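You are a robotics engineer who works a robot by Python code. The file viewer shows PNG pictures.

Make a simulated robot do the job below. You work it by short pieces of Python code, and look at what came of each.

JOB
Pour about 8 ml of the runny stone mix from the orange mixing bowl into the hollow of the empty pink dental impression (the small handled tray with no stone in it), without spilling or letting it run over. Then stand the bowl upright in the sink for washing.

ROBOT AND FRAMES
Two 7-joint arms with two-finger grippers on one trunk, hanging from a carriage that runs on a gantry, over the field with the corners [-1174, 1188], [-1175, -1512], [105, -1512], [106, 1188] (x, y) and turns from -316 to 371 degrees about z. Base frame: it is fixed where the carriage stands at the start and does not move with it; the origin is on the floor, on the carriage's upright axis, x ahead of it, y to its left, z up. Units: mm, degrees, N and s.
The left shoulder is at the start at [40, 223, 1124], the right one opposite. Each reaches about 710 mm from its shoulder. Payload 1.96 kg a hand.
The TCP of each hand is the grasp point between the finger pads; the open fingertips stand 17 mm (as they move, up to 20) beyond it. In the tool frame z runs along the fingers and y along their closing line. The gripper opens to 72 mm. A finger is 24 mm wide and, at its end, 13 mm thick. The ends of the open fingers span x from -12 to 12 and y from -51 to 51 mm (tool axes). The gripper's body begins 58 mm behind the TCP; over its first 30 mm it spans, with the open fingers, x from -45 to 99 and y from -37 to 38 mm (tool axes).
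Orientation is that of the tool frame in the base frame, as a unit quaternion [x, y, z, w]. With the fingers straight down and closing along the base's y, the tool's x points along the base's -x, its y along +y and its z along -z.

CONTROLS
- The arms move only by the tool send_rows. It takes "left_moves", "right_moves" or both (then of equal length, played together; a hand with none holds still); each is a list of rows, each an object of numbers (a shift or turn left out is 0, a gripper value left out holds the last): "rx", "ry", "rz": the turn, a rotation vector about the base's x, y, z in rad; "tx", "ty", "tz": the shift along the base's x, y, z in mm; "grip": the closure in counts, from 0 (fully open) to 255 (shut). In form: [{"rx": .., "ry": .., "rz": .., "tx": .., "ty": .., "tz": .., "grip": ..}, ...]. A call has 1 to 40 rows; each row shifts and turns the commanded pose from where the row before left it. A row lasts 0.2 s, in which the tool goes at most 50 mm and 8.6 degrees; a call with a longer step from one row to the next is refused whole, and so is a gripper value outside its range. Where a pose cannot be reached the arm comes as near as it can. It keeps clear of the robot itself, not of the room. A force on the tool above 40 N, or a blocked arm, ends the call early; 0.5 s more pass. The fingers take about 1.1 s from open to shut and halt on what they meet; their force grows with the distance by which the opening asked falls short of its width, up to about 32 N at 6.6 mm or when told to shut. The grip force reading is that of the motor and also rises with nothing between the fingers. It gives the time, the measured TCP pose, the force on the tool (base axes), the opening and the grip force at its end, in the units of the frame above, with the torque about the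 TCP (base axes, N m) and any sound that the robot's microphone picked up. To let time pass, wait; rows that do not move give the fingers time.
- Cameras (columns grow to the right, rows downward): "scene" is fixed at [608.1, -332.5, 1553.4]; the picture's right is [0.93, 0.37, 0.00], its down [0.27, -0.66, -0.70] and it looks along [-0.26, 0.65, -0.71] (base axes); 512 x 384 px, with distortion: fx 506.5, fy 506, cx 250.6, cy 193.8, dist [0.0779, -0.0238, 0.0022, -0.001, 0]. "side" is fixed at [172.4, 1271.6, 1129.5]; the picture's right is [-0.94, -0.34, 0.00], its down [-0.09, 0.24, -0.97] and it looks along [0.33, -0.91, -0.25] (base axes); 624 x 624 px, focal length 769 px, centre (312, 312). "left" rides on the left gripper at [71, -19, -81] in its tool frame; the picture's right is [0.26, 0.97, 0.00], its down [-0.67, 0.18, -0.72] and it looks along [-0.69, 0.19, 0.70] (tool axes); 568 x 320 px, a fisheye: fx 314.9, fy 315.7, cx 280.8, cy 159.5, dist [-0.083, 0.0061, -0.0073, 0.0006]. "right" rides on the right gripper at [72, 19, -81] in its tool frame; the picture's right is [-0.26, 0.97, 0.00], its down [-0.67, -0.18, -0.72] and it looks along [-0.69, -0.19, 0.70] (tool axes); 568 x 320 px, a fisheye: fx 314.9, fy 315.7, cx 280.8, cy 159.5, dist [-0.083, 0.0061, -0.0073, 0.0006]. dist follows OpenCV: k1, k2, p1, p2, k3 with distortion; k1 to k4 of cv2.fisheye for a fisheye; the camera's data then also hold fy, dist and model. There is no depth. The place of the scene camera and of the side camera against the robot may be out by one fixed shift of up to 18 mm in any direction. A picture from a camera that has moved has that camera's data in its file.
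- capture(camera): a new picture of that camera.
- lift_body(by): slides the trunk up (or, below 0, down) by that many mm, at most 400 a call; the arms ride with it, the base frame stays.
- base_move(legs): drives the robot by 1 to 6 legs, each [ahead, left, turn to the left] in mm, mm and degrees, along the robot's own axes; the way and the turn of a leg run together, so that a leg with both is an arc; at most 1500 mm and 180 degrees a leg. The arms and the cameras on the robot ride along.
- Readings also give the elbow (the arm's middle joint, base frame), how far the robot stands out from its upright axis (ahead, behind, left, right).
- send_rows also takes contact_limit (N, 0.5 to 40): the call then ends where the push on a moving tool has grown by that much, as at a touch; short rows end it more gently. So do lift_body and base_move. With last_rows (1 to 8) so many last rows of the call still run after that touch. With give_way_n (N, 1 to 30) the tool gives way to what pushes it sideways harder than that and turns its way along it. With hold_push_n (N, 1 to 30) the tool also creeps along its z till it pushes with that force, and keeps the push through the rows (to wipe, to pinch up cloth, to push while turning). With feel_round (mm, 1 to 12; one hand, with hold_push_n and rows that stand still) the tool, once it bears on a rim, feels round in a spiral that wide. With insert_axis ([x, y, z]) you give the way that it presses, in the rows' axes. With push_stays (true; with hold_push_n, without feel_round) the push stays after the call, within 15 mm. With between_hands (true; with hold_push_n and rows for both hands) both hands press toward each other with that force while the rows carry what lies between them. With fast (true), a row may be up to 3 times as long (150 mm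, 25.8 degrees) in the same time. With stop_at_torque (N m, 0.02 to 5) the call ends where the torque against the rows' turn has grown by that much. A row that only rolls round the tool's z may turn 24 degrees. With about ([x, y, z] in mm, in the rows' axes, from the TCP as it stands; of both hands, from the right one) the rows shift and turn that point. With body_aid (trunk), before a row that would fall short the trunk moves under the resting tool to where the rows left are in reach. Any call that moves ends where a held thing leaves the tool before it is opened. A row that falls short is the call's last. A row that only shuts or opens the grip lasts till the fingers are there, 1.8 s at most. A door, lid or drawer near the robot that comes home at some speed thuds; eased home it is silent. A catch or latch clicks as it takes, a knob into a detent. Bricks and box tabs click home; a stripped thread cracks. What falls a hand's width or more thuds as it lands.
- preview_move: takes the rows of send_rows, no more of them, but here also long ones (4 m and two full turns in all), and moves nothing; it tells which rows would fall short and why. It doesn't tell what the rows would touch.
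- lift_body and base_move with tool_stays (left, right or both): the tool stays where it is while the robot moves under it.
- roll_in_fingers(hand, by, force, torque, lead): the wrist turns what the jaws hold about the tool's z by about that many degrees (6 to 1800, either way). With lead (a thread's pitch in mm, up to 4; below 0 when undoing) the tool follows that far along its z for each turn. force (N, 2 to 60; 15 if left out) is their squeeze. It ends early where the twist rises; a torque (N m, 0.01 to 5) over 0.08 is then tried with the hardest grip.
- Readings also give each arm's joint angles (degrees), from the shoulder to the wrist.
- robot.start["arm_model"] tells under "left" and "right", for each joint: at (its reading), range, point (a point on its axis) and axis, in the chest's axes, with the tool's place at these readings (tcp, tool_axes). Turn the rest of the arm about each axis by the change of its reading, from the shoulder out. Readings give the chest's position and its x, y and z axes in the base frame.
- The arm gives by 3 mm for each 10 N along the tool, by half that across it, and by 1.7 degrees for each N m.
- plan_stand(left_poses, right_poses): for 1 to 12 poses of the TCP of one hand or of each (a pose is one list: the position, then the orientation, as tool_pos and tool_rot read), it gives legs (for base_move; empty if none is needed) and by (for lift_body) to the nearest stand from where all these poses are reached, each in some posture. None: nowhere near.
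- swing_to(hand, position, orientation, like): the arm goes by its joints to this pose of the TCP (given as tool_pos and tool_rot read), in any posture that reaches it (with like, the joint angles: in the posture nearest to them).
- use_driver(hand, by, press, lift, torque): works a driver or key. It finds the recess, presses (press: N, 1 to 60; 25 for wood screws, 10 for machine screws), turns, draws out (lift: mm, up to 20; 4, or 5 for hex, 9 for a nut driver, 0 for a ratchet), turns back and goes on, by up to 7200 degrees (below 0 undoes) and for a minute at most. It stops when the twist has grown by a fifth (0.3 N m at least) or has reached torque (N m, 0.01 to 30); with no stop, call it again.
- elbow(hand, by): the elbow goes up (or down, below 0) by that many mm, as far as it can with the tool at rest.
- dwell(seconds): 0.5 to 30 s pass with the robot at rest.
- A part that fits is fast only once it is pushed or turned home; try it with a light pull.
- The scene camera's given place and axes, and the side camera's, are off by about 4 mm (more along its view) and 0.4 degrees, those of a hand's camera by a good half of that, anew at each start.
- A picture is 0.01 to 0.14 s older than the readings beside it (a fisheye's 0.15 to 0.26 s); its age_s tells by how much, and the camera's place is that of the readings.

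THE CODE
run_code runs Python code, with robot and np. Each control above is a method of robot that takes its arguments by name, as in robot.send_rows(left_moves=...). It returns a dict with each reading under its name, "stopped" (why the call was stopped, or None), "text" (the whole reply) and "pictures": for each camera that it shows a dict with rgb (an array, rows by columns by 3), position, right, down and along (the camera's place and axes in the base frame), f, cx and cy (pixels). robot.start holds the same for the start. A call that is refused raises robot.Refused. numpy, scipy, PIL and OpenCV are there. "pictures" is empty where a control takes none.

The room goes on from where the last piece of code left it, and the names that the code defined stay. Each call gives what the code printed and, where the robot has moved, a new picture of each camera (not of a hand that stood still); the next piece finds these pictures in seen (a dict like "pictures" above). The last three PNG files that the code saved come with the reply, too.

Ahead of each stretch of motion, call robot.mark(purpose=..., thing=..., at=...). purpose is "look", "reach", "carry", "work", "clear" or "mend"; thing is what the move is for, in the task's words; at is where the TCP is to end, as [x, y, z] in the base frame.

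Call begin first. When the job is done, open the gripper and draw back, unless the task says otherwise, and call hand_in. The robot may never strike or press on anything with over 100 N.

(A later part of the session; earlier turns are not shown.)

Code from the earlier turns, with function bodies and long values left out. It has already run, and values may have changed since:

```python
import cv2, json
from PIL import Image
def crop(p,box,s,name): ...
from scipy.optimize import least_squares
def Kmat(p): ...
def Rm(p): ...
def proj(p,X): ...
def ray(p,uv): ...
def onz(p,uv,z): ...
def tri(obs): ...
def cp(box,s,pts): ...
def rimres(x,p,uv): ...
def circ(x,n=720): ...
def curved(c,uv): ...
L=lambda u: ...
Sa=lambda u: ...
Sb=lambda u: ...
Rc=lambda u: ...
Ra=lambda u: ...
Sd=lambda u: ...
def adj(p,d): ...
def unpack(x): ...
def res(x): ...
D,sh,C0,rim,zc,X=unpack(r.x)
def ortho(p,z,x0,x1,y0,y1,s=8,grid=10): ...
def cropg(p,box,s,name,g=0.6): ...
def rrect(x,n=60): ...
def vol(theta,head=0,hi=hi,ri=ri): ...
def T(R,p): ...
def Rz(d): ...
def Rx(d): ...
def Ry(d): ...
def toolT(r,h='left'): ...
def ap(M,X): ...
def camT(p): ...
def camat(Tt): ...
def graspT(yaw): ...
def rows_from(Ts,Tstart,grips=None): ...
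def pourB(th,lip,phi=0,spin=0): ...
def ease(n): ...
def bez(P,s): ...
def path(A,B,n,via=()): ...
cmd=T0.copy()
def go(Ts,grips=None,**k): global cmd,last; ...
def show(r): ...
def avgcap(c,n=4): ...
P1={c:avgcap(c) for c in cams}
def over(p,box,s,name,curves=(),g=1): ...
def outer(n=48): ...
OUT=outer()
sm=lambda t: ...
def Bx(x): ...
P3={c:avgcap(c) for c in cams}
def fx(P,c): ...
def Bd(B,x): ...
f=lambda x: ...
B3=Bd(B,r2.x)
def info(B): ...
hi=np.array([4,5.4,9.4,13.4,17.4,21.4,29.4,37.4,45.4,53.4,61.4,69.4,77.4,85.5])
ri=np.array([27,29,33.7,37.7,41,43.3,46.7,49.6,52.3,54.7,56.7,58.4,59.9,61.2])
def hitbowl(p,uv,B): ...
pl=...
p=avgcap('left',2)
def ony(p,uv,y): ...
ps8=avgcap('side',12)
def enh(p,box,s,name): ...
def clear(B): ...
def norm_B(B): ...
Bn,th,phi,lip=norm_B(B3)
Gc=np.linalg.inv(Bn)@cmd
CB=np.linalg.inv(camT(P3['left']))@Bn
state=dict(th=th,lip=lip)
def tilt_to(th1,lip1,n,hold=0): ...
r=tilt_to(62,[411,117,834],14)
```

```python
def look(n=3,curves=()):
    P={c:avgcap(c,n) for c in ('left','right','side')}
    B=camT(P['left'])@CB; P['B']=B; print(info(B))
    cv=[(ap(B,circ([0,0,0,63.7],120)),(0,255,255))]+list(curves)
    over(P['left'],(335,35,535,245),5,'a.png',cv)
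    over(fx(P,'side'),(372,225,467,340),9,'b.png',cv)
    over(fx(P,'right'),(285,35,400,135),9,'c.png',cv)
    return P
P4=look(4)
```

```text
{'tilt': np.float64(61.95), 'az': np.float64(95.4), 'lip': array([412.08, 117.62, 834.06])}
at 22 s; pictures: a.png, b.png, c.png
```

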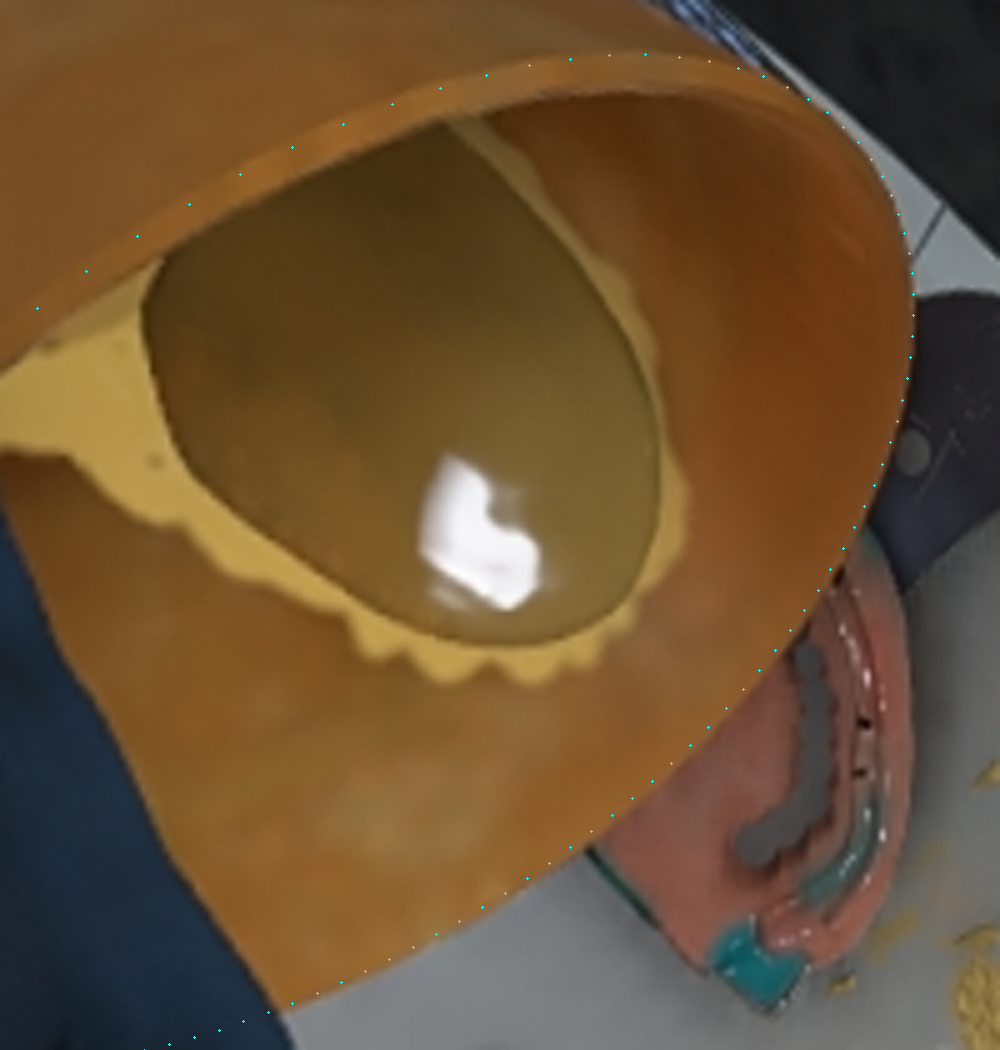

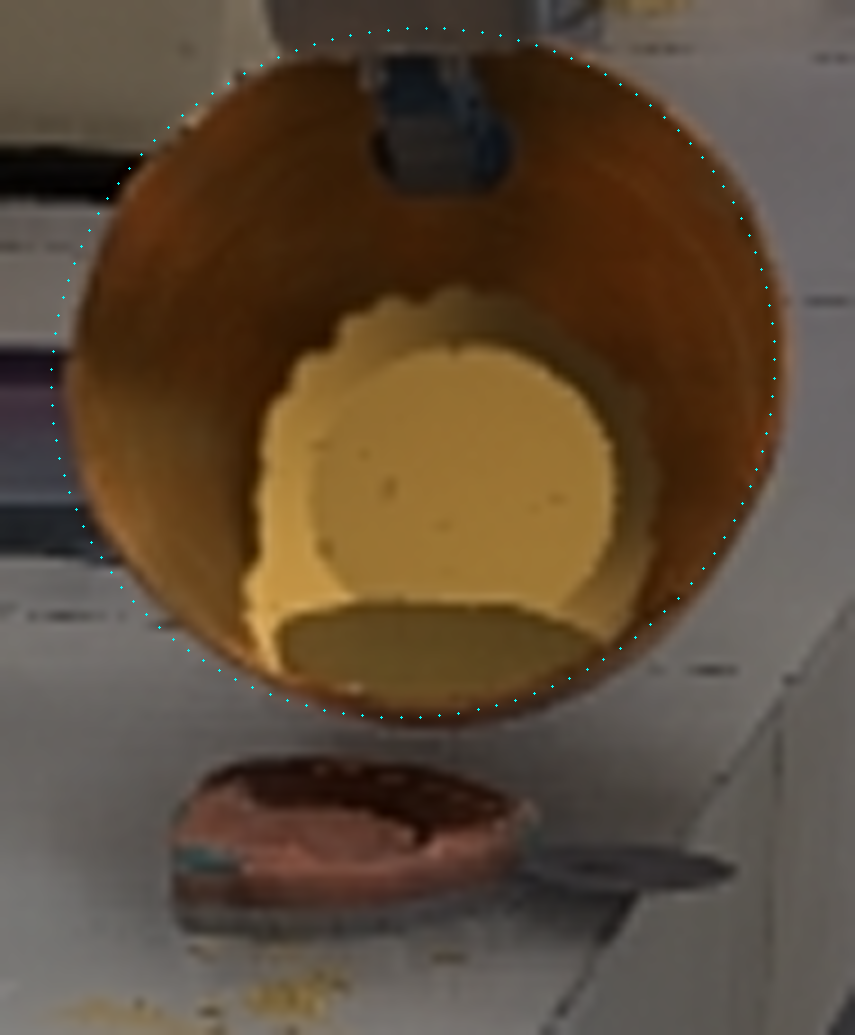

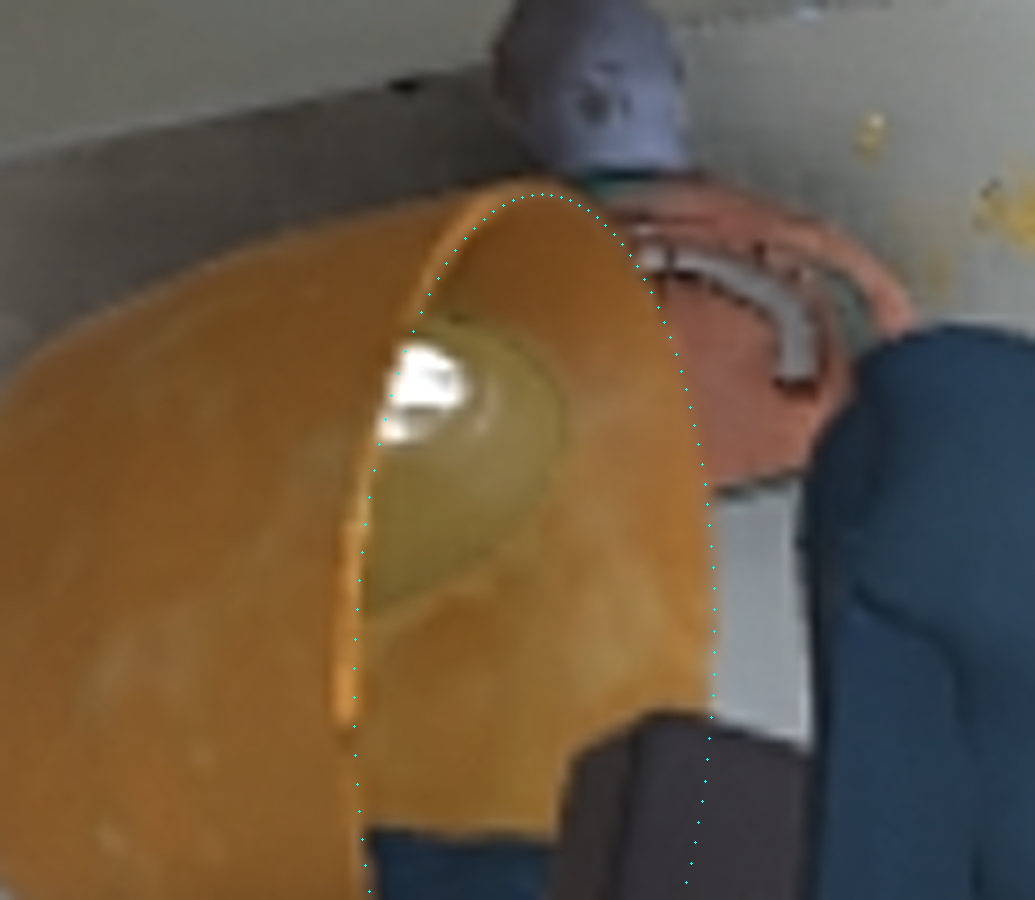

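```python
def hitbowl(p,uv,B):
    Bi=np.linalg.inv(B); o=ap(Bi,p['position'])[0]; out=[]; d0=np.linalg.norm(o)
    for d in ray(p,uv)@Bi[:3,:3].T:
        t=np.arange(max(d0-100,20),d0+160,.05); X=o+t[:,None]*d; h=X[:,2]+85.5
        ins=(h<=85.5)&(h>=hi[0])&(np.hypot(X[:,0],X[:,1])<np.interp(h,hi,ri))
        out.append(X[np.where(ins)[0][-1]] if ins.any() else [np.nan]*3)
    return np.array(out),ap(B,np.array(out))
pl4=cp((335,35),5,[(447,124),(510,183),(570,255),(622,330),(652,405),(661,480),(650,555),(618,607),(570,636),(510,646),(440,636),(370,605),(290,552),(220,500),(175,445),(152,375),(142,310),(162,262)])
Xb,Xw=hitbowl(P4['left'],pl4,P4['B']); print(np.c_[Xb,Xw])
Bs=P4['B'].copy(); Bs[:3,3]+=[-2.6,-0.5,0]
ps=cp((372,225),9,[(275,640),(300,613),(350,603),(430,600),(520,606),(570,622),(600,640)])
print(np.c_[hitbowl(fx(P4,'side'),ps,Bs)])
fl=cp((372,225),9,[(312,490),(335,410),(390,360),(470,345),(550,370),(600,425),(616,490),(600,560),(560,605),(325,560)])
r2=least_squares(lambda x:curved(proj(fx(P4,'side'),ap(Bs,circ([0,0,x[0]-85.5,x[1]]))),fl),[4,28]); print(r2.x,np.std(r2.fun))
zl=ap(P4['B'],circ([0,0,0,61.2]))[:,2].min(); print(zl)
for z in range(828,836): print(z,round(vol(61.95,z-zl,hi,ri),1))
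def poolmask(p):
    a=cv2.resize(p['rgb'][35:245,335:535],None,fx=5,fy=5,interpolation=cv2.INTER_CUBIC).astype(float)
    return a
a=poolmask(P4['left']); Image.fromarray(np.hstack([((a[...,1]/(a[...,0]+1)-.5)*600).clip(0,255),a[...,1]*1.4]).clip(0,255).astype(np.uint8)).resize((1200,630)).save('a.png')
```

```text
[[-29.71  32.82 -61.78 389.03  46.67 831.22]
 [-28.87  38.   -53.26 388.94  56.67 830.65]
 [-26.86  43.26 -44.14 389.95  67.33 830.3 ]
 [-24.29  47.94 -35.25 391.58  77.58 830.35]
 [-19.98  51.93 -28.22 395.11  86.02 830.13]
 [-13.88  55.22 -22.8  400.6   92.89 829.77]
 [ -6.    57.53 -18.71 408.    98.31 829.65]
 [  1.82  58.02 -17.71 415.68 100.14 829.69]
 [  9.16  56.88 -19.6  423.2   98.63 829.8 ]
 [ 16.02  54.43 -23.91 430.48  94.34 829.94]
 [ 21.91  50.53 -30.53 437.08  87.25 830.27]
 [ 25.8   45.9  -38.88 441.83  78.11 830.43]
 [ 28.36  39.89 -49.87 445.55  65.88 830.56]
 [ 29.64  33.99 -59.76 447.91  54.55 831.11]
 [ 28.27  29.76 -68.01 447.41  45.19 830.97]
 [ 22.85  26.16 -75.06 442.75  36.81 830.83]
 [ 16.58  23.43 -80.29 437.06  30.34 830.78]
 [  9.48  23.17 -81.48 430.1   28.51 830.46]]
[[ 28.94  36.85 -55.66 444.15  58.92 830.52]
 [ 26.8   27.36 -71.35 443.72  40.5  831.52]
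 [ 18.67  22.67 -79.76 436.53  30.15 831.7 ]
 [  3.98  20.74 -81.5  422.14  26.35 832.6 ]
 [-12.84  20.89 -81.47 405.38  24.87 832.48]
 [-22.81  24.82 -76.08 394.83  30.51 831.55]
 [-29.47  30.68 -65.41 387.06  42.   831.4 ]]
[ 5.7  28.86] 0.2953636181364286
835.210678504038
828 8.8
829 11.6
830 14.8
831 18.3
832 22.3
833 26.6
834 31.2
835 36.3
at 22 s; pictures: a.png
```

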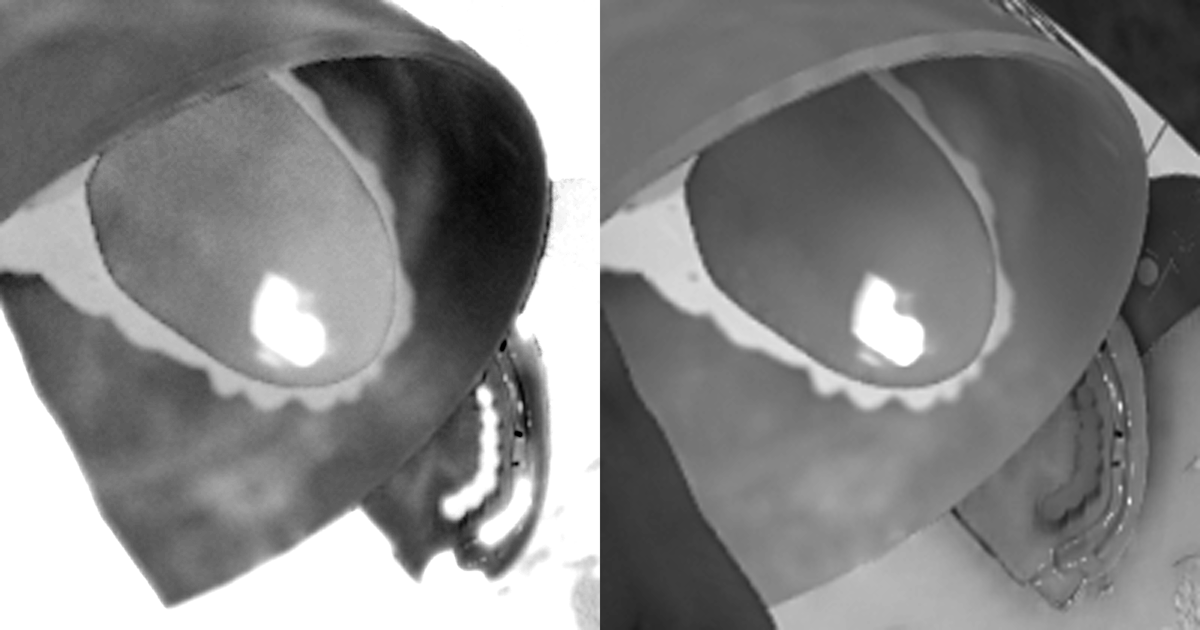

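```python
from scipy.ndimage import map_coordinates, gaussian_filter1d
from matplotlib.path import Path as MP
```

```text
Traceback (most recent call last):
  File "code23", line 3, in <module>
    from matplotlib.path import Path as MP
ModuleNotFoundError: No module named 'matplotlib'
at 22 s; pictures: none, as the robot has not moved
```

```python
from scipy.ndimage import map_coordinates, gaussian_filter1d
hi=np.array([5.5,9.4,13.4,17.4,21.4,29.4,37.4,45.4,53.4,61.4,69.4,77.4,85.5]); ri=np.array([28.9,33.7,37.7,41,43.3,46.7,49.6,52.3,54.7,56.7,58.4,59.9,61.2])
def outline(p,c,N=90):
    rgb=p['rgb']; m=cv2.dilate((rgb[...,2]>125).astype(np.uint8),np.ones((5,5),np.uint8))
    a=rgb[...,0].astype(float)+rgb[...,1]-2.0*rgb[...,2]*0.5
    ang=np.arange(N)*2*np.pi/N; rr=np.arange(10,85,.25)
    U=c[0]+np.cos(ang)[:,None]*rr; V=c[1]+np.sin(ang)[:,None]*rr
    I=map_coordinates(np.log(a.clip(20)),[V,U],order=3); g=gaussian_filter1d(I,2,axis=1,order=1)*4
    g[map_coordinates(m,[V,U],order=0)>0]=0; g=g.clip(-.02,None); s=np.minimum(g,.08)+.1*g
    s2=np.vstack([s,s,s]); acc=s2[0].copy(); bk=[]; dd=np.arange(-20,21); pen=.0003*dd**2
    for i in range(1,len(s2)):
        pad=np.pad(acc,20,constant_values=-1e9); M=np.lib.stride_tricks.sliding_window_view(pad,41)-pen
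        j=M.argmax(1); bk.append(j-20); acc=M.max(1)+s2[i]
    k=acc.argmax(); ks=[k]
    for b in bk[::-1]: k=k+b[k]; ks.append(k)
    ks=np.array(ks[::-1])[N:2*N]
    ks=np.array([max(k-4,0)+g[i,max(k-4,0):k+5].argmax() for i,k in enumerate(ks)])
    return np.c_[c[0]+np.cos(ang)*rr[ks],c[1]+np.sin(ang)*rr[ks]]
rimin=proj(P4['left'],ap(P4['B'],circ([0,0,0,61.2])))
def wallz(B,XY):
    Bi=np.linalg.inv(B); z0=ap(B,[0,61.2,0])[0,2]; lo=np.full(len(XY),z0-40); up=np.full(len(XY),z0+6.)
    for i in range(16):
        z=(lo+up)/2; X=ap(Bi,np.c_[XY,z]); h=X[:,2]+85.5
        ins=(h>=hi[0])&(np.hypot(X[:,0],X[:,1])<np.interp(h,hi,ri)); up=np.where(ins,z,up); lo=np.where(ins,lo,z)
    return z
def pool(P,c):
    p=P['left']; B=P['B']; uv=outline(p,c)
    d=np.linalg.norm(uv[:,None]-rimin[None],axis=2).min(1); 
    ins=np.array([cv2.pointPolygonTest(rimin.astype(np.float32),(float(u[0]),float(u[1])),False)>0 for u in uv])
    uv=uv[ins&((d>3)|(uv[:,1]>125))]
    Xb,Xw=hitbowl(p,uv,B); ok=np.isfinite(Xw[:,2]); ok&=np.abs(Xw[:,2]-np.nanmedian(Xw[:,2]))<3.5
    Xb,Xw,uv=Xb[ok],Xw[ok],uv[ok]
    # mirror about the plane of tilt to fill in the hidden part
    n=B[:3,2]; e=np.array([n[1],-n[0],0])/np.hypot(n[0],n[1]); s=(Xw-B[:3,3])@e
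    hid=(Xb[:,2]<Xb[s<-10][:,2].min())&(s>0)
    Xa=np.vstack([Xw,(Xw-2*s[:,None]*e)[hid]])
    cc=Xa.mean(0); o=np.argsort(np.arctan2(Xa[:,1]-cc[1],Xa[:,0]-cc[0])); Xa=Xa[o]
    seg=np.linalg.norm(np.roll(Xa,-1,0)-np.roll(Xa,1,0),axis=1)/2; ze=(Xa[:,2]*seg).sum()/seg.sum()
    m=np.zeros((1200,1200),np.uint8); cv2.fillPoly(m,[((Xa[:,:2]-cc[:2]+60)*10).round().astype(np.int32)],1)
    iy,ix=np.nonzero(m[::10,::10]); XY=np.c_[ix,iy]+cc[:2]-60; A=m.sum()/100
    Vf=(ze-wallz(B,XY)).mean()*A/1000
    zl=ap(B,circ([0,0,0,61.2]))[:,2].min(); th=np.degrees(np.arccos(n[2]))
    bk=(Xb[:,2]<-35)&(Xb[:,2]>-65); zs=(Xw[bk&(s>0),2].mean()+Xw[bk&(s<0),2].mean())/2
    return dict(th=round(float(th),2),A=round(float(A)),Vflat=round(float(Vf),2),V=round(float(Vf+(2.4*A-8*seg.sum())/1000),2),ze=round(float(ze-zl),2),zs=round(float(zs-zl),2),Vs=round(float(vol(th,zs-zl+1.5,hi,ri)),2),front=round(float(Xb[:,2].max()),1),back=round(float(Xb[:,2].min()),1)),Xw
P3['B']=Bn
ims=[]
for P,c in((P3,(405,105)),(P4,(420,115))):
    q,Xw=pool(P,c); print(q); ims.append(over(P['left'],(335,35,535,200),5,None,[(Xw,(0,0,255))]))
Image.fromarray(np.vstack(ims)).save('a.png')
```

```text
{'th': 51.46, 'A': 3176, 'Vflat': 19.62, 'V': 25.59, 'ze': -14.49, 'zs': -15.09, 'Vs': 22.86, 'front': -34.8, 'back': -79.7}
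{'th': 61.95, 'A': 3462, 'Vflat': 17.08, 'V': 23.68, 'ze': -4.48, 'zs': -4.55, 'Vs': 22.66, 'front': -17.7, 'back': -80.0}
at 22 s; pictures: a.png
```

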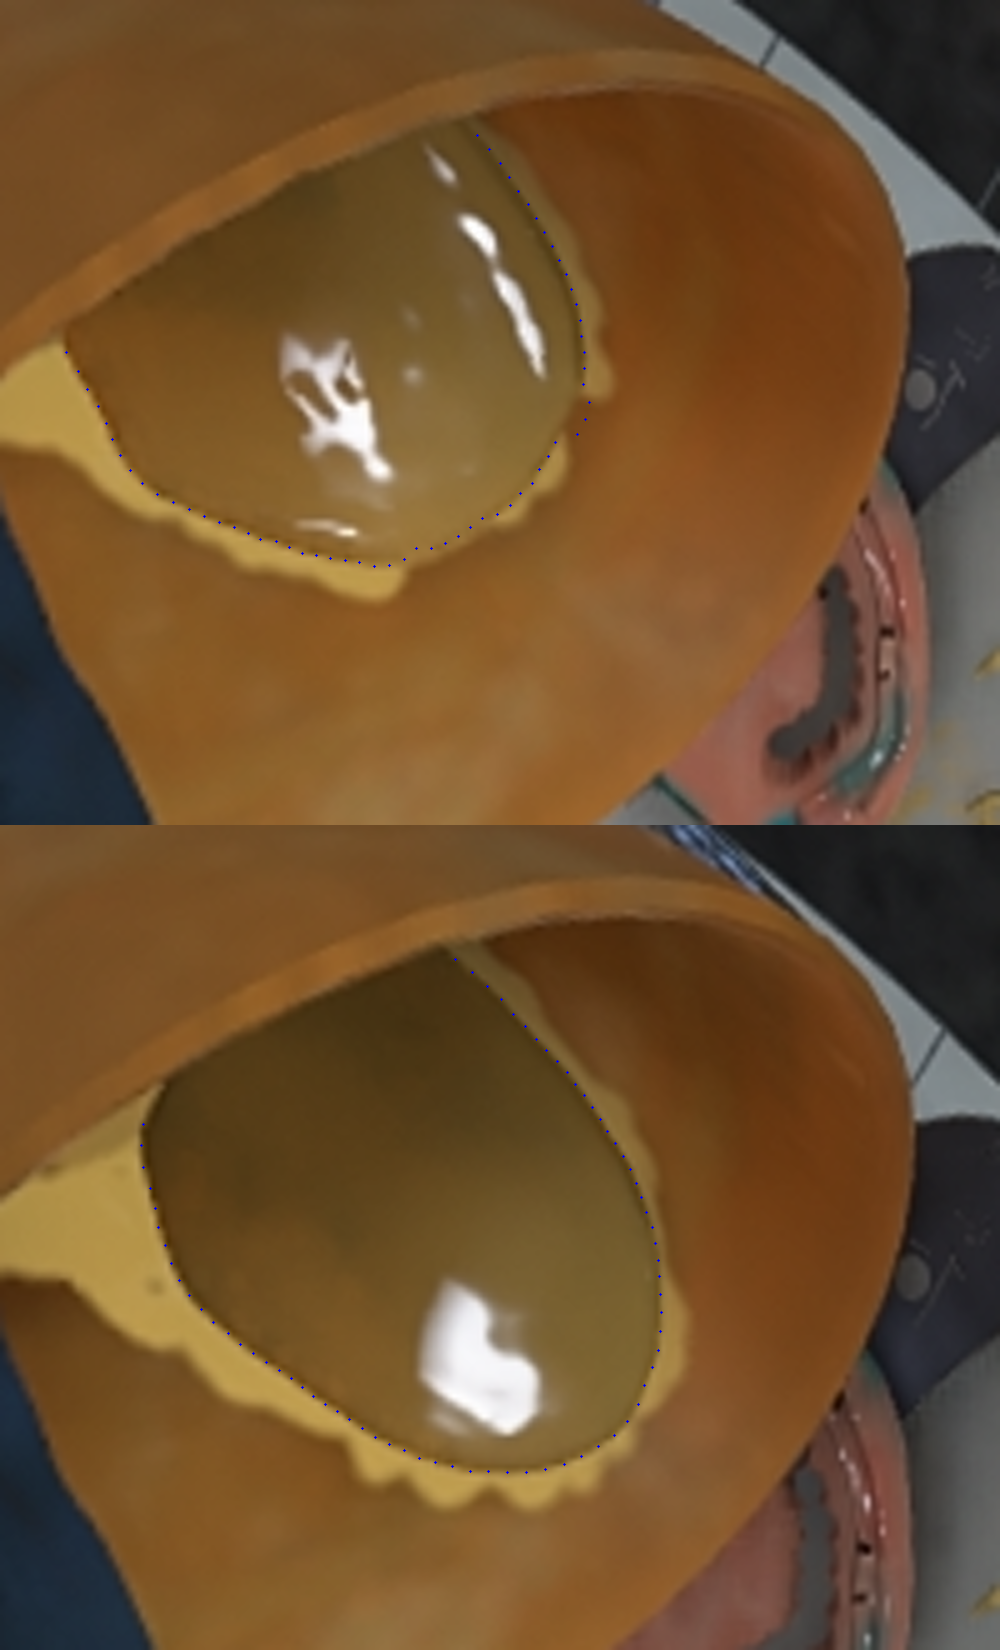

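```python
r=tilt_to(66.5,[411.5,117,831],9,hold=3); show(r)
P5=look(3); q,Xw=pool(P5,(428,122)); print(q)
over(P5['left'],(335,35,535,245),5,'a.png',[(Xw,(0,0,255)),(ap(P5['B'],circ([0,0,0,63.7],120)),(0,255,255))]);
```

```text
{'stopped': None, 'clock': 24.6, 'left_tool_pos': [419.7, 56.0, 935.6], 'left_tool_rot': [-0.077, 0.895, -0.439, -0.007], 'left_wrist_force': [0.8, 0.6, -1.5], 'left_wrist_torque': [0.0, 0.01, 0.0], 'left_gripper_width': 2.9, 'left_gripper_force': 29.0, 'left_joint angles': [121.1, 25.0, 24.1, 101.2, -20.7, -24.9, 11.2], 'chest position': [-1.1, -0.1, 1123.8]}
{'tilt': np.float64(66.53), 'az': np.float64(95.3), 'lip': array([413.29, 116.43, 831.83])}
{'th': 66.53, 'A': 3126, 'Vflat': 15.38, 'V': 21.24, 'ze': -0.49, 'zs': -0.48, 'Vs': 23.37, 'front': -17.2, 'back': -73.2}
at 25 s; pictures: scene, left, side, b.png, c.png, a.png
```

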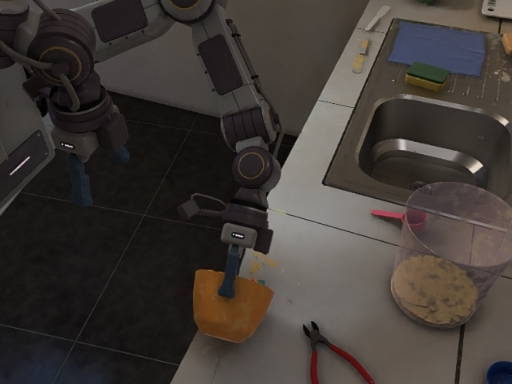

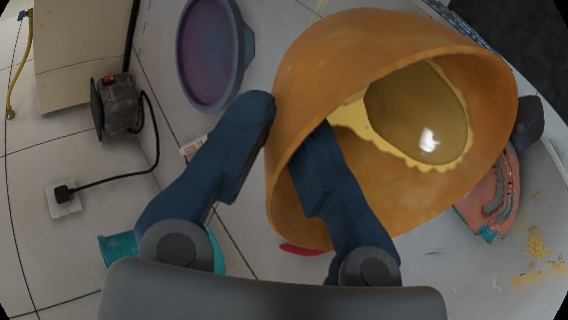

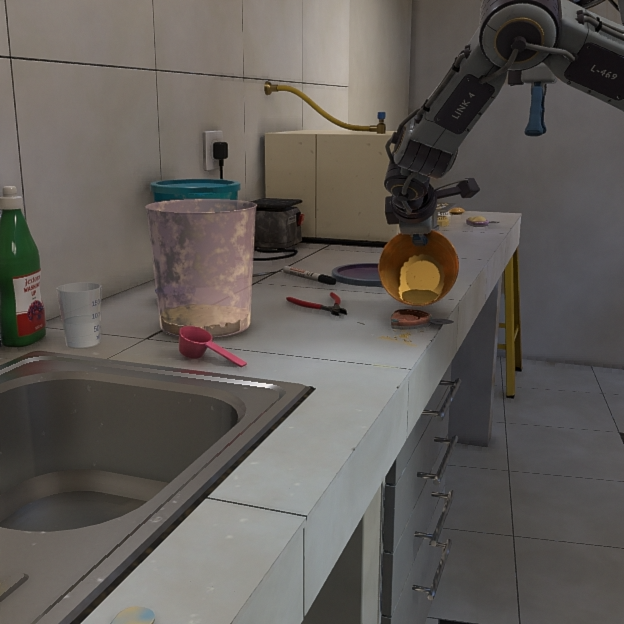

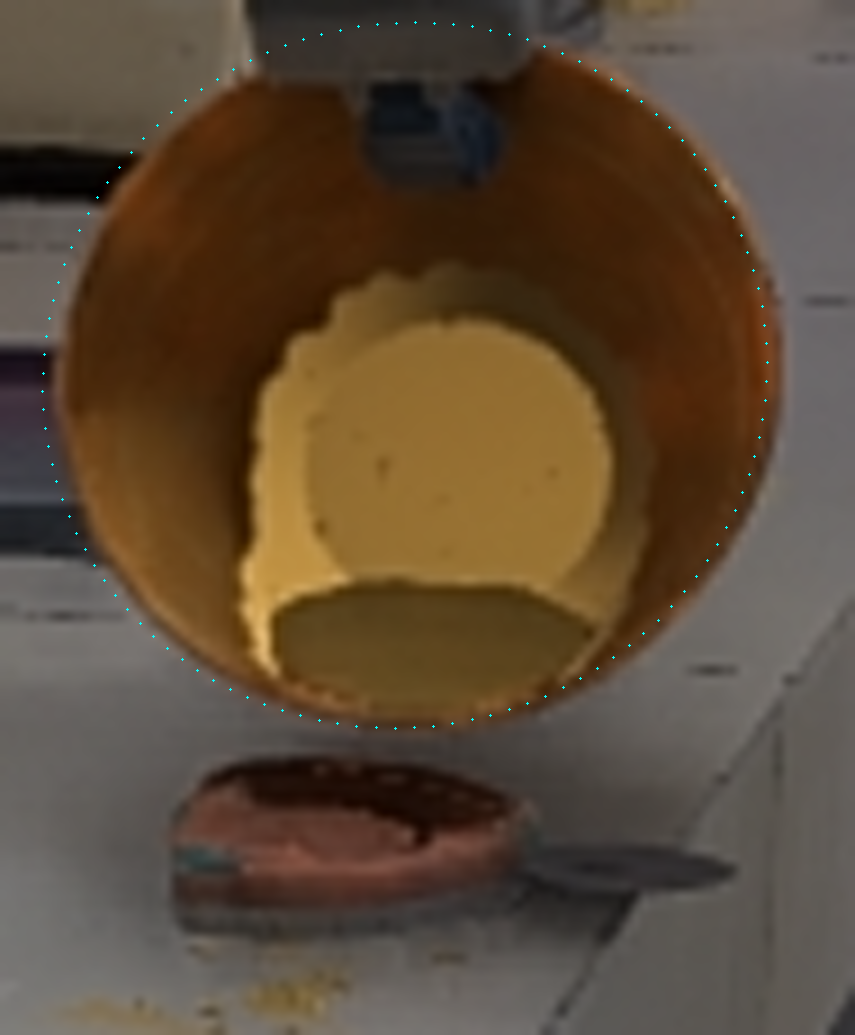

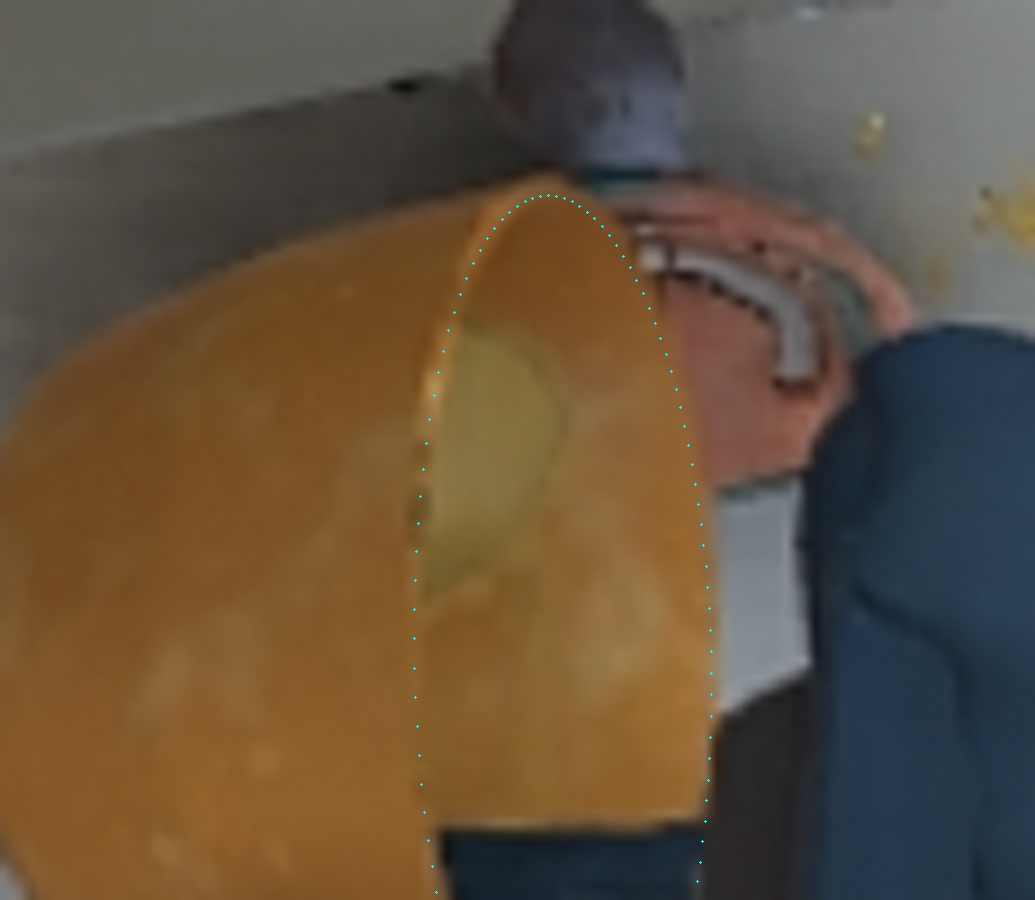

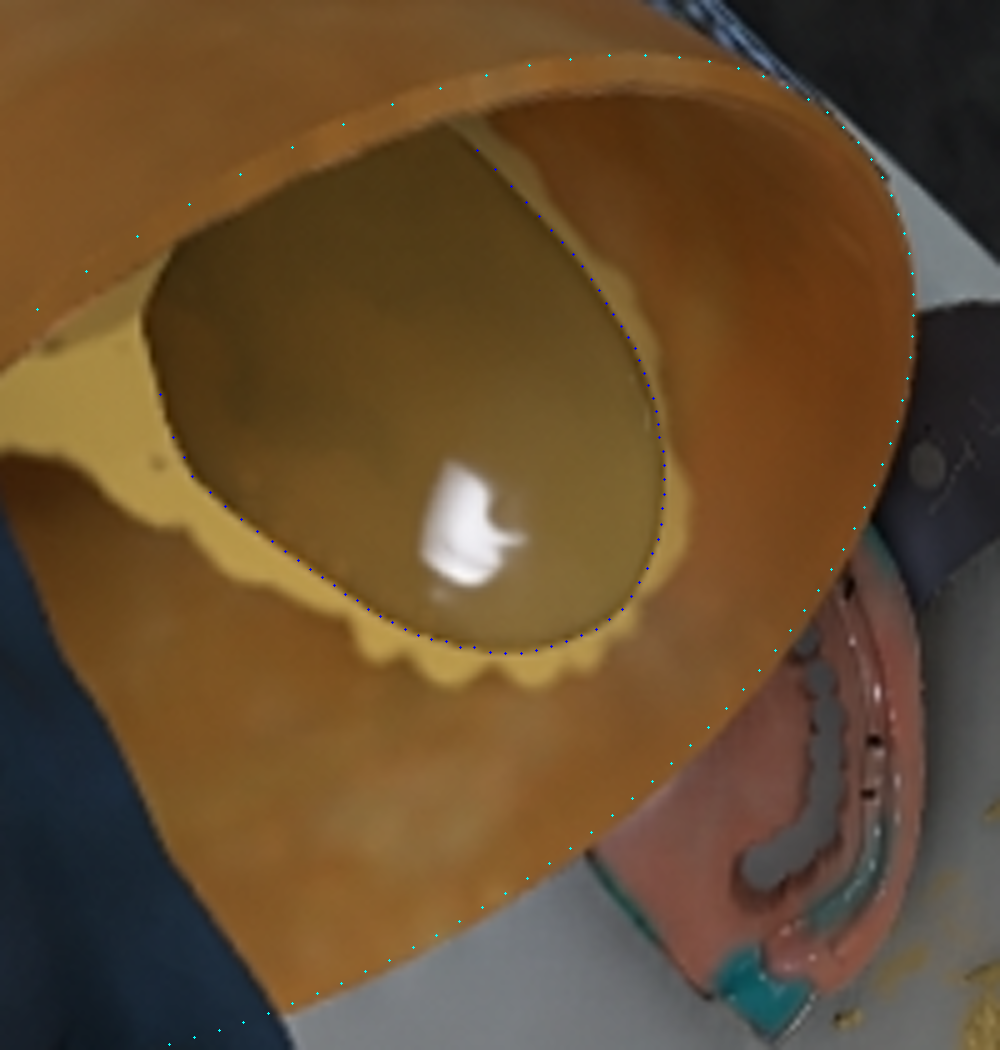

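```python
def quick(c=(420,115)):
    p=robot.capture(camera='left')['pictures']['left']; P={'left':p,'B':camT(p)@CB}; q,Xw=pool(P,c); P['q']=q; P['Xw']=Xw; return P
print(quick()['q'])
r=tilt_to(68.3,[411,117.5,829.5],5,hold=3); show(r)
P6=look(2); q,Xw=pool(P6,(420,115)); print(q)
over(P6['left'],(335,35,535,245),5,'a.png',[(Xw,(0,0,255)),(ap(P6['B'],circ([0,0,0,63.7],120)),(0,255,255))]);
```

```text
{'th': 66.53, 'A': 3356, 'Vflat': 16.33, 'V': 22.69, 'ze': -0.3, 'zs': -0.33, 'Vs': 24.07, 'front': -17.3, 'back': -77.6}
{'stopped': None, 'clock': 26.3, 'left_tool_pos': [417.9, 58.9, 936.8], 'left_tool_rot': [-0.075, 0.888, -0.453, -0.006], 'left_wrist_force': [0.8, -0.2, -2.4], 'left_wrist_torque': [0.01, -0.01, 0.0], 'left_gripper_width': 2.9, 'left_gripper_force': 28.8, 'left_joint angles': [120.5, 26.5, 23.8, 101.4, -22.1, -25.1, 10.0], 'chest position': [-1.1, -0.1, 1123.8]}
{'tilt': np.float64(68.15), 'az': np.float64(95.3), 'lip': array([412.16, 117.25, 830.76])}
{'th': 68.15, 'A': 3665, 'Vflat': 16.82, 'V': 23.85, 'ze': 1.06, 'zs': 2.07, 'Vs': 29.44, 'front': -12.4, 'back': -80.0}
at 27 s; pictures: scene, left, side, b.png, c.png, a.png
```

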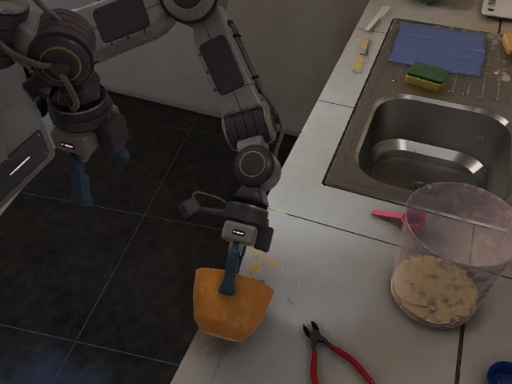

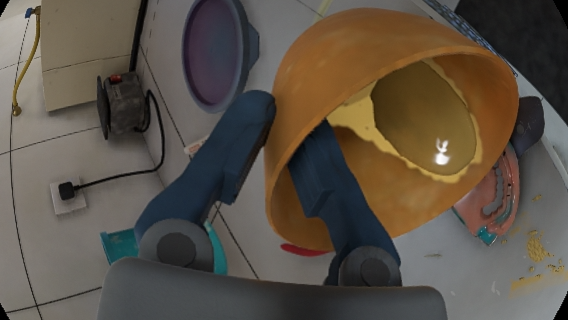

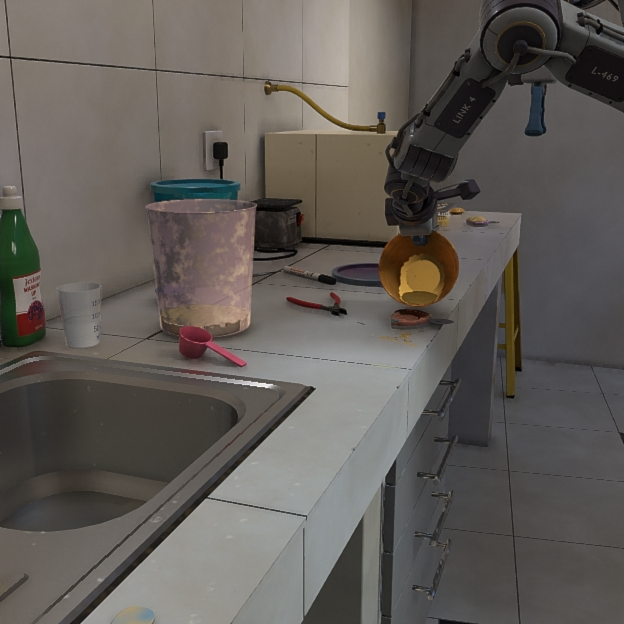

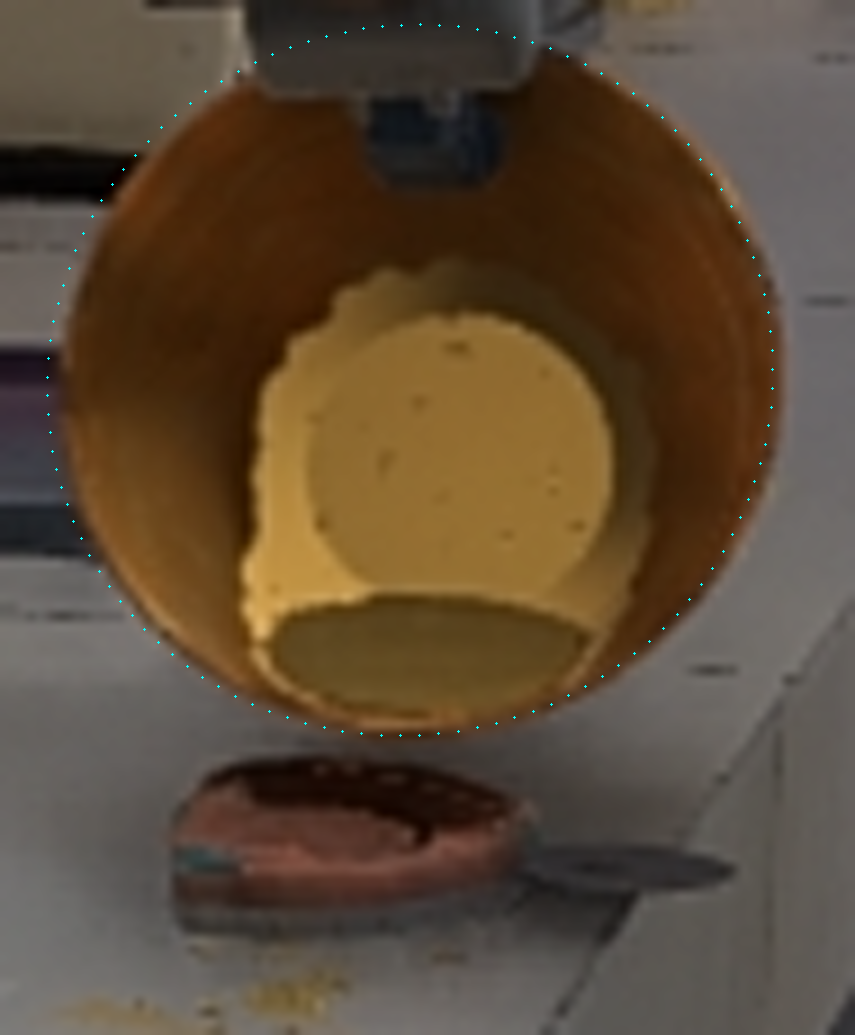

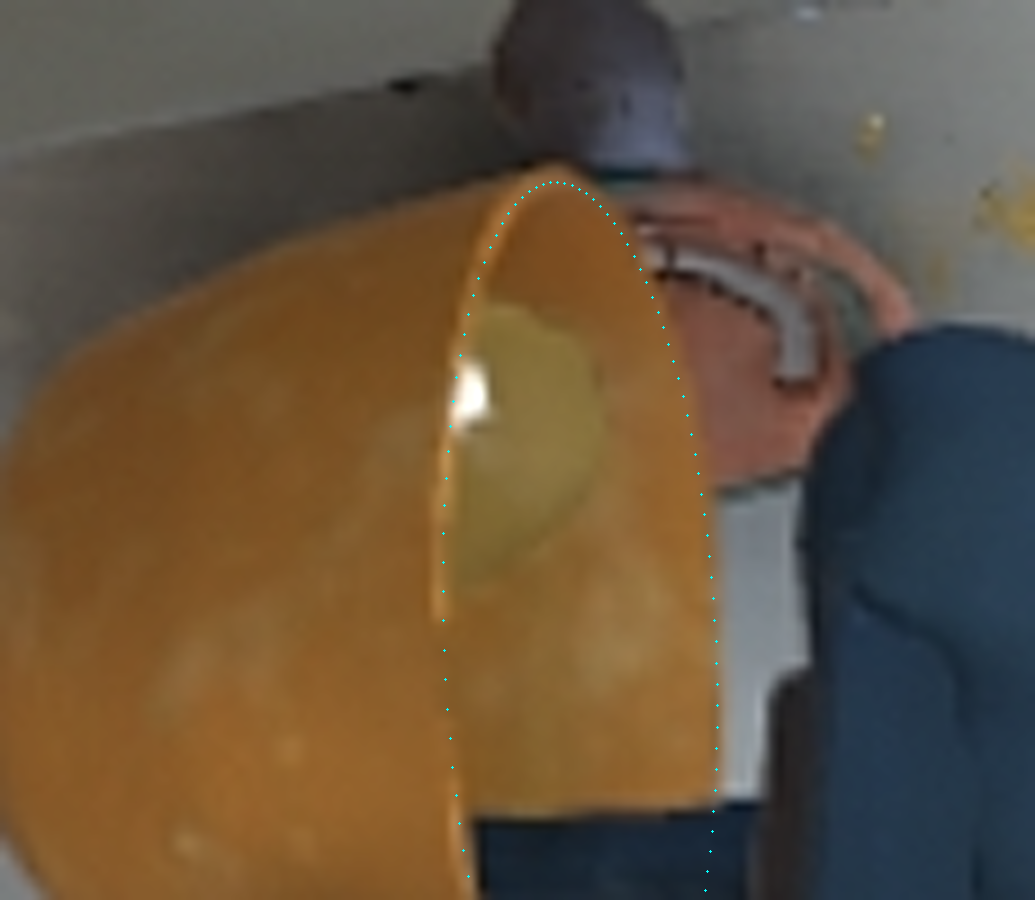

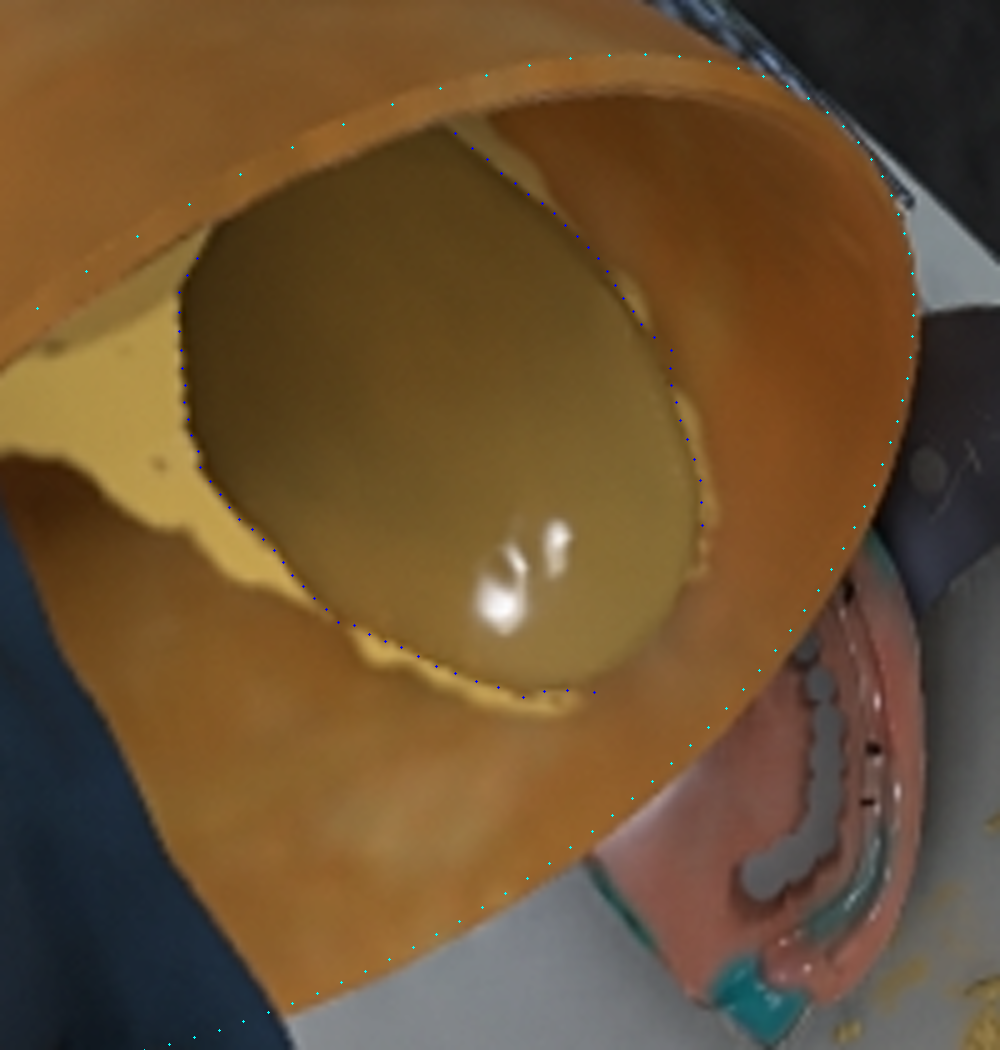

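```python
def rimedges(p,CBg):
    B=camT(p)@CBg; X=ap(B,circ([0,0,0,63.7],181)); uv=proj(p,X); t=np.gradient(uv,axis=0); t/=np.linalg.norm(t,axis=1,keepdims=True); n=np.c_[t[:,1],-t[:,0]]
    n*=np.sign(((uv-uv.mean(0))*n).sum(1))[:,None]
    return uv,n
def flowfit(p,pref,CBref):
    # direct alignment of the bowl's own texture and edges (log chroma + rim shading)
    def feat(p):
        a=p['rgb'].astype(np.float32); l=np.log(a[...,0]+a[...,1]+10)
        return l-cv2.GaussianBlur(l,(0,0),4), cv2.GaussianBlur((a[...,0]-a[...,2])/(a[...,0]+a[...,2]+10),(0,0),.7)
    f1,f0=feat(p),feat(pref); B=camT(p)@CBref; obs=[]
    for rad,k in((63.7,1),(61.2,0)):
        Xb=circ([0,0,0,rad],181); uv=proj(p,ap(B,Xb)); t=np.gradient(uv,axis=0); t/=np.linalg.norm(t,axis=1,keepdims=True); n=np.c_[t[:,1],-t[:,0]]
        n*=np.sign(((uv-uv.mean(0))*n).sum(1))[:,None]; s=np.arange(-6,6.01,.1)
        for i in range(180):
            u=uv[i]
            if k==1 and not((u[0]>400 and u[1]>210) or (u[0]>500 and 60<u[1]<130) or (u[0]<278 and u[1]>215)): continue
            if k==0 and not(330<u[0]<480 and u[1]<120): continue
            e=[]
            for f in (f0[k],f1[k]):
                I=np.mean([map_coordinates(f,[u[1]+s*n[i,1]+w*t[i,1],u[0]+s*n[i,0]+w*t[i,0]],order=1) for w in(-2,-1,0,1,2)],0)
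                g=np.abs(gaussian_filter1d(I,5,order=1)); j=g.argmax(); e.append((s[j],g[j]))
            if min(e[0][1],e[1][1])>.004: obs.append((Xb[i],u+n[i]*(e[1][0]-e[0][0]),n[i]))
    Xb,U,Nn=[np.array(v) for v in zip(*obs)]
    r2=least_squares(lambda x:np.r_[((proj(p,ap(Bd(B,x),Xb))-U)*Nn).sum(1),x*.1],np.full(5,.01),loss='soft_l1',f_scale=.3)
    return Bd(B,r2.x),r2.x,np.median(np.abs(r2.fun))
def meas(P,c=(425,120)):
    B,x,e=flowfit(P['left'],P3['left'],CB); P['B']=B; q,Xw=pool(P,c); P['q']=q; P['Xw']=Xw; print(x,round(e,2),q); return q
P7=look(3)
for P in (P4,P5,P7): meas(P,(420,115))
over(P7['left'],(335,35,535,245),5,'a.png',[(P7['Xw'],(0,0,255)),(ap(P7['B'],circ([0,0,0,63.7],120)),(0,255,255))]);
print(P7['Xw'][::3])
```

```text
{'tilt': np.float64(68.15), 'az': np.float64(95.3), 'lip': array([412.16, 117.25, 830.76])}
[-0.04  0.47  0.55  0.67  0.07] 0.1 {'th': 61.28, 'A': 3439, 'Vflat': 17.52, 'V': 24.07, 'ze': -4.98, 'zs': -5.29, 'Vs': 22.16, 'front': -18.9, 'back': -80.0}
[-0.16  0.73  0.79  0.96  0.16] 0.15 {'th': 65.57, 'A': 3166, 'Vflat': 15.98, 'V': 21.92, 'ze': -1.19, 'zs': -1.41, 'Vs': 22.67, 'front': -19.0, 'back': -75.1}
[-0.17  1.03  1.01  1.24  0.13] 0.13 {'th': 66.92, 'A': 3615, 'Vflat': 16.7, 'V': 23.62, 'ze': -0.08, 'zs': 0.11, 'Vs': 24.68, 'front': -12.1, 'back': -80.0}
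[[391.86  87.57 832.12]
 [394.65  93.68 831.67]
 [398.77 100.36 831.38]
 [405.54 105.63 830.98]
 [414.72 106.94 830.59]
 [424.15 105.64 831.13]
 [432.39 100.15 831.93]
 [437.97  92.09 832.44]
 [441.37  84.39 832.86]
 [443.62  77.69 833.32]
 [445.5   71.78 834.06]
 [445.77  65.73 833.93]
 [446.24  59.98 834.1 ]
 [446.2   54.03 834.28]
 [445.28  47.76 834.43]
 [441.78  42.56 834.11]
 [437.16  38.02 833.73]
 [431.44  32.3  836.2 ]
 [389.93  48.05 834.39]
 [389.47  55.   833.61]
 [389.14  60.88 833.29]
 [388.63  66.24 833.29]
 [389.06  71.26 832.89]
 [389.28  76.46 832.77]
 [390.04  81.92 832.49]]
at 27 s; pictures: b.png, c.png, a.png
```

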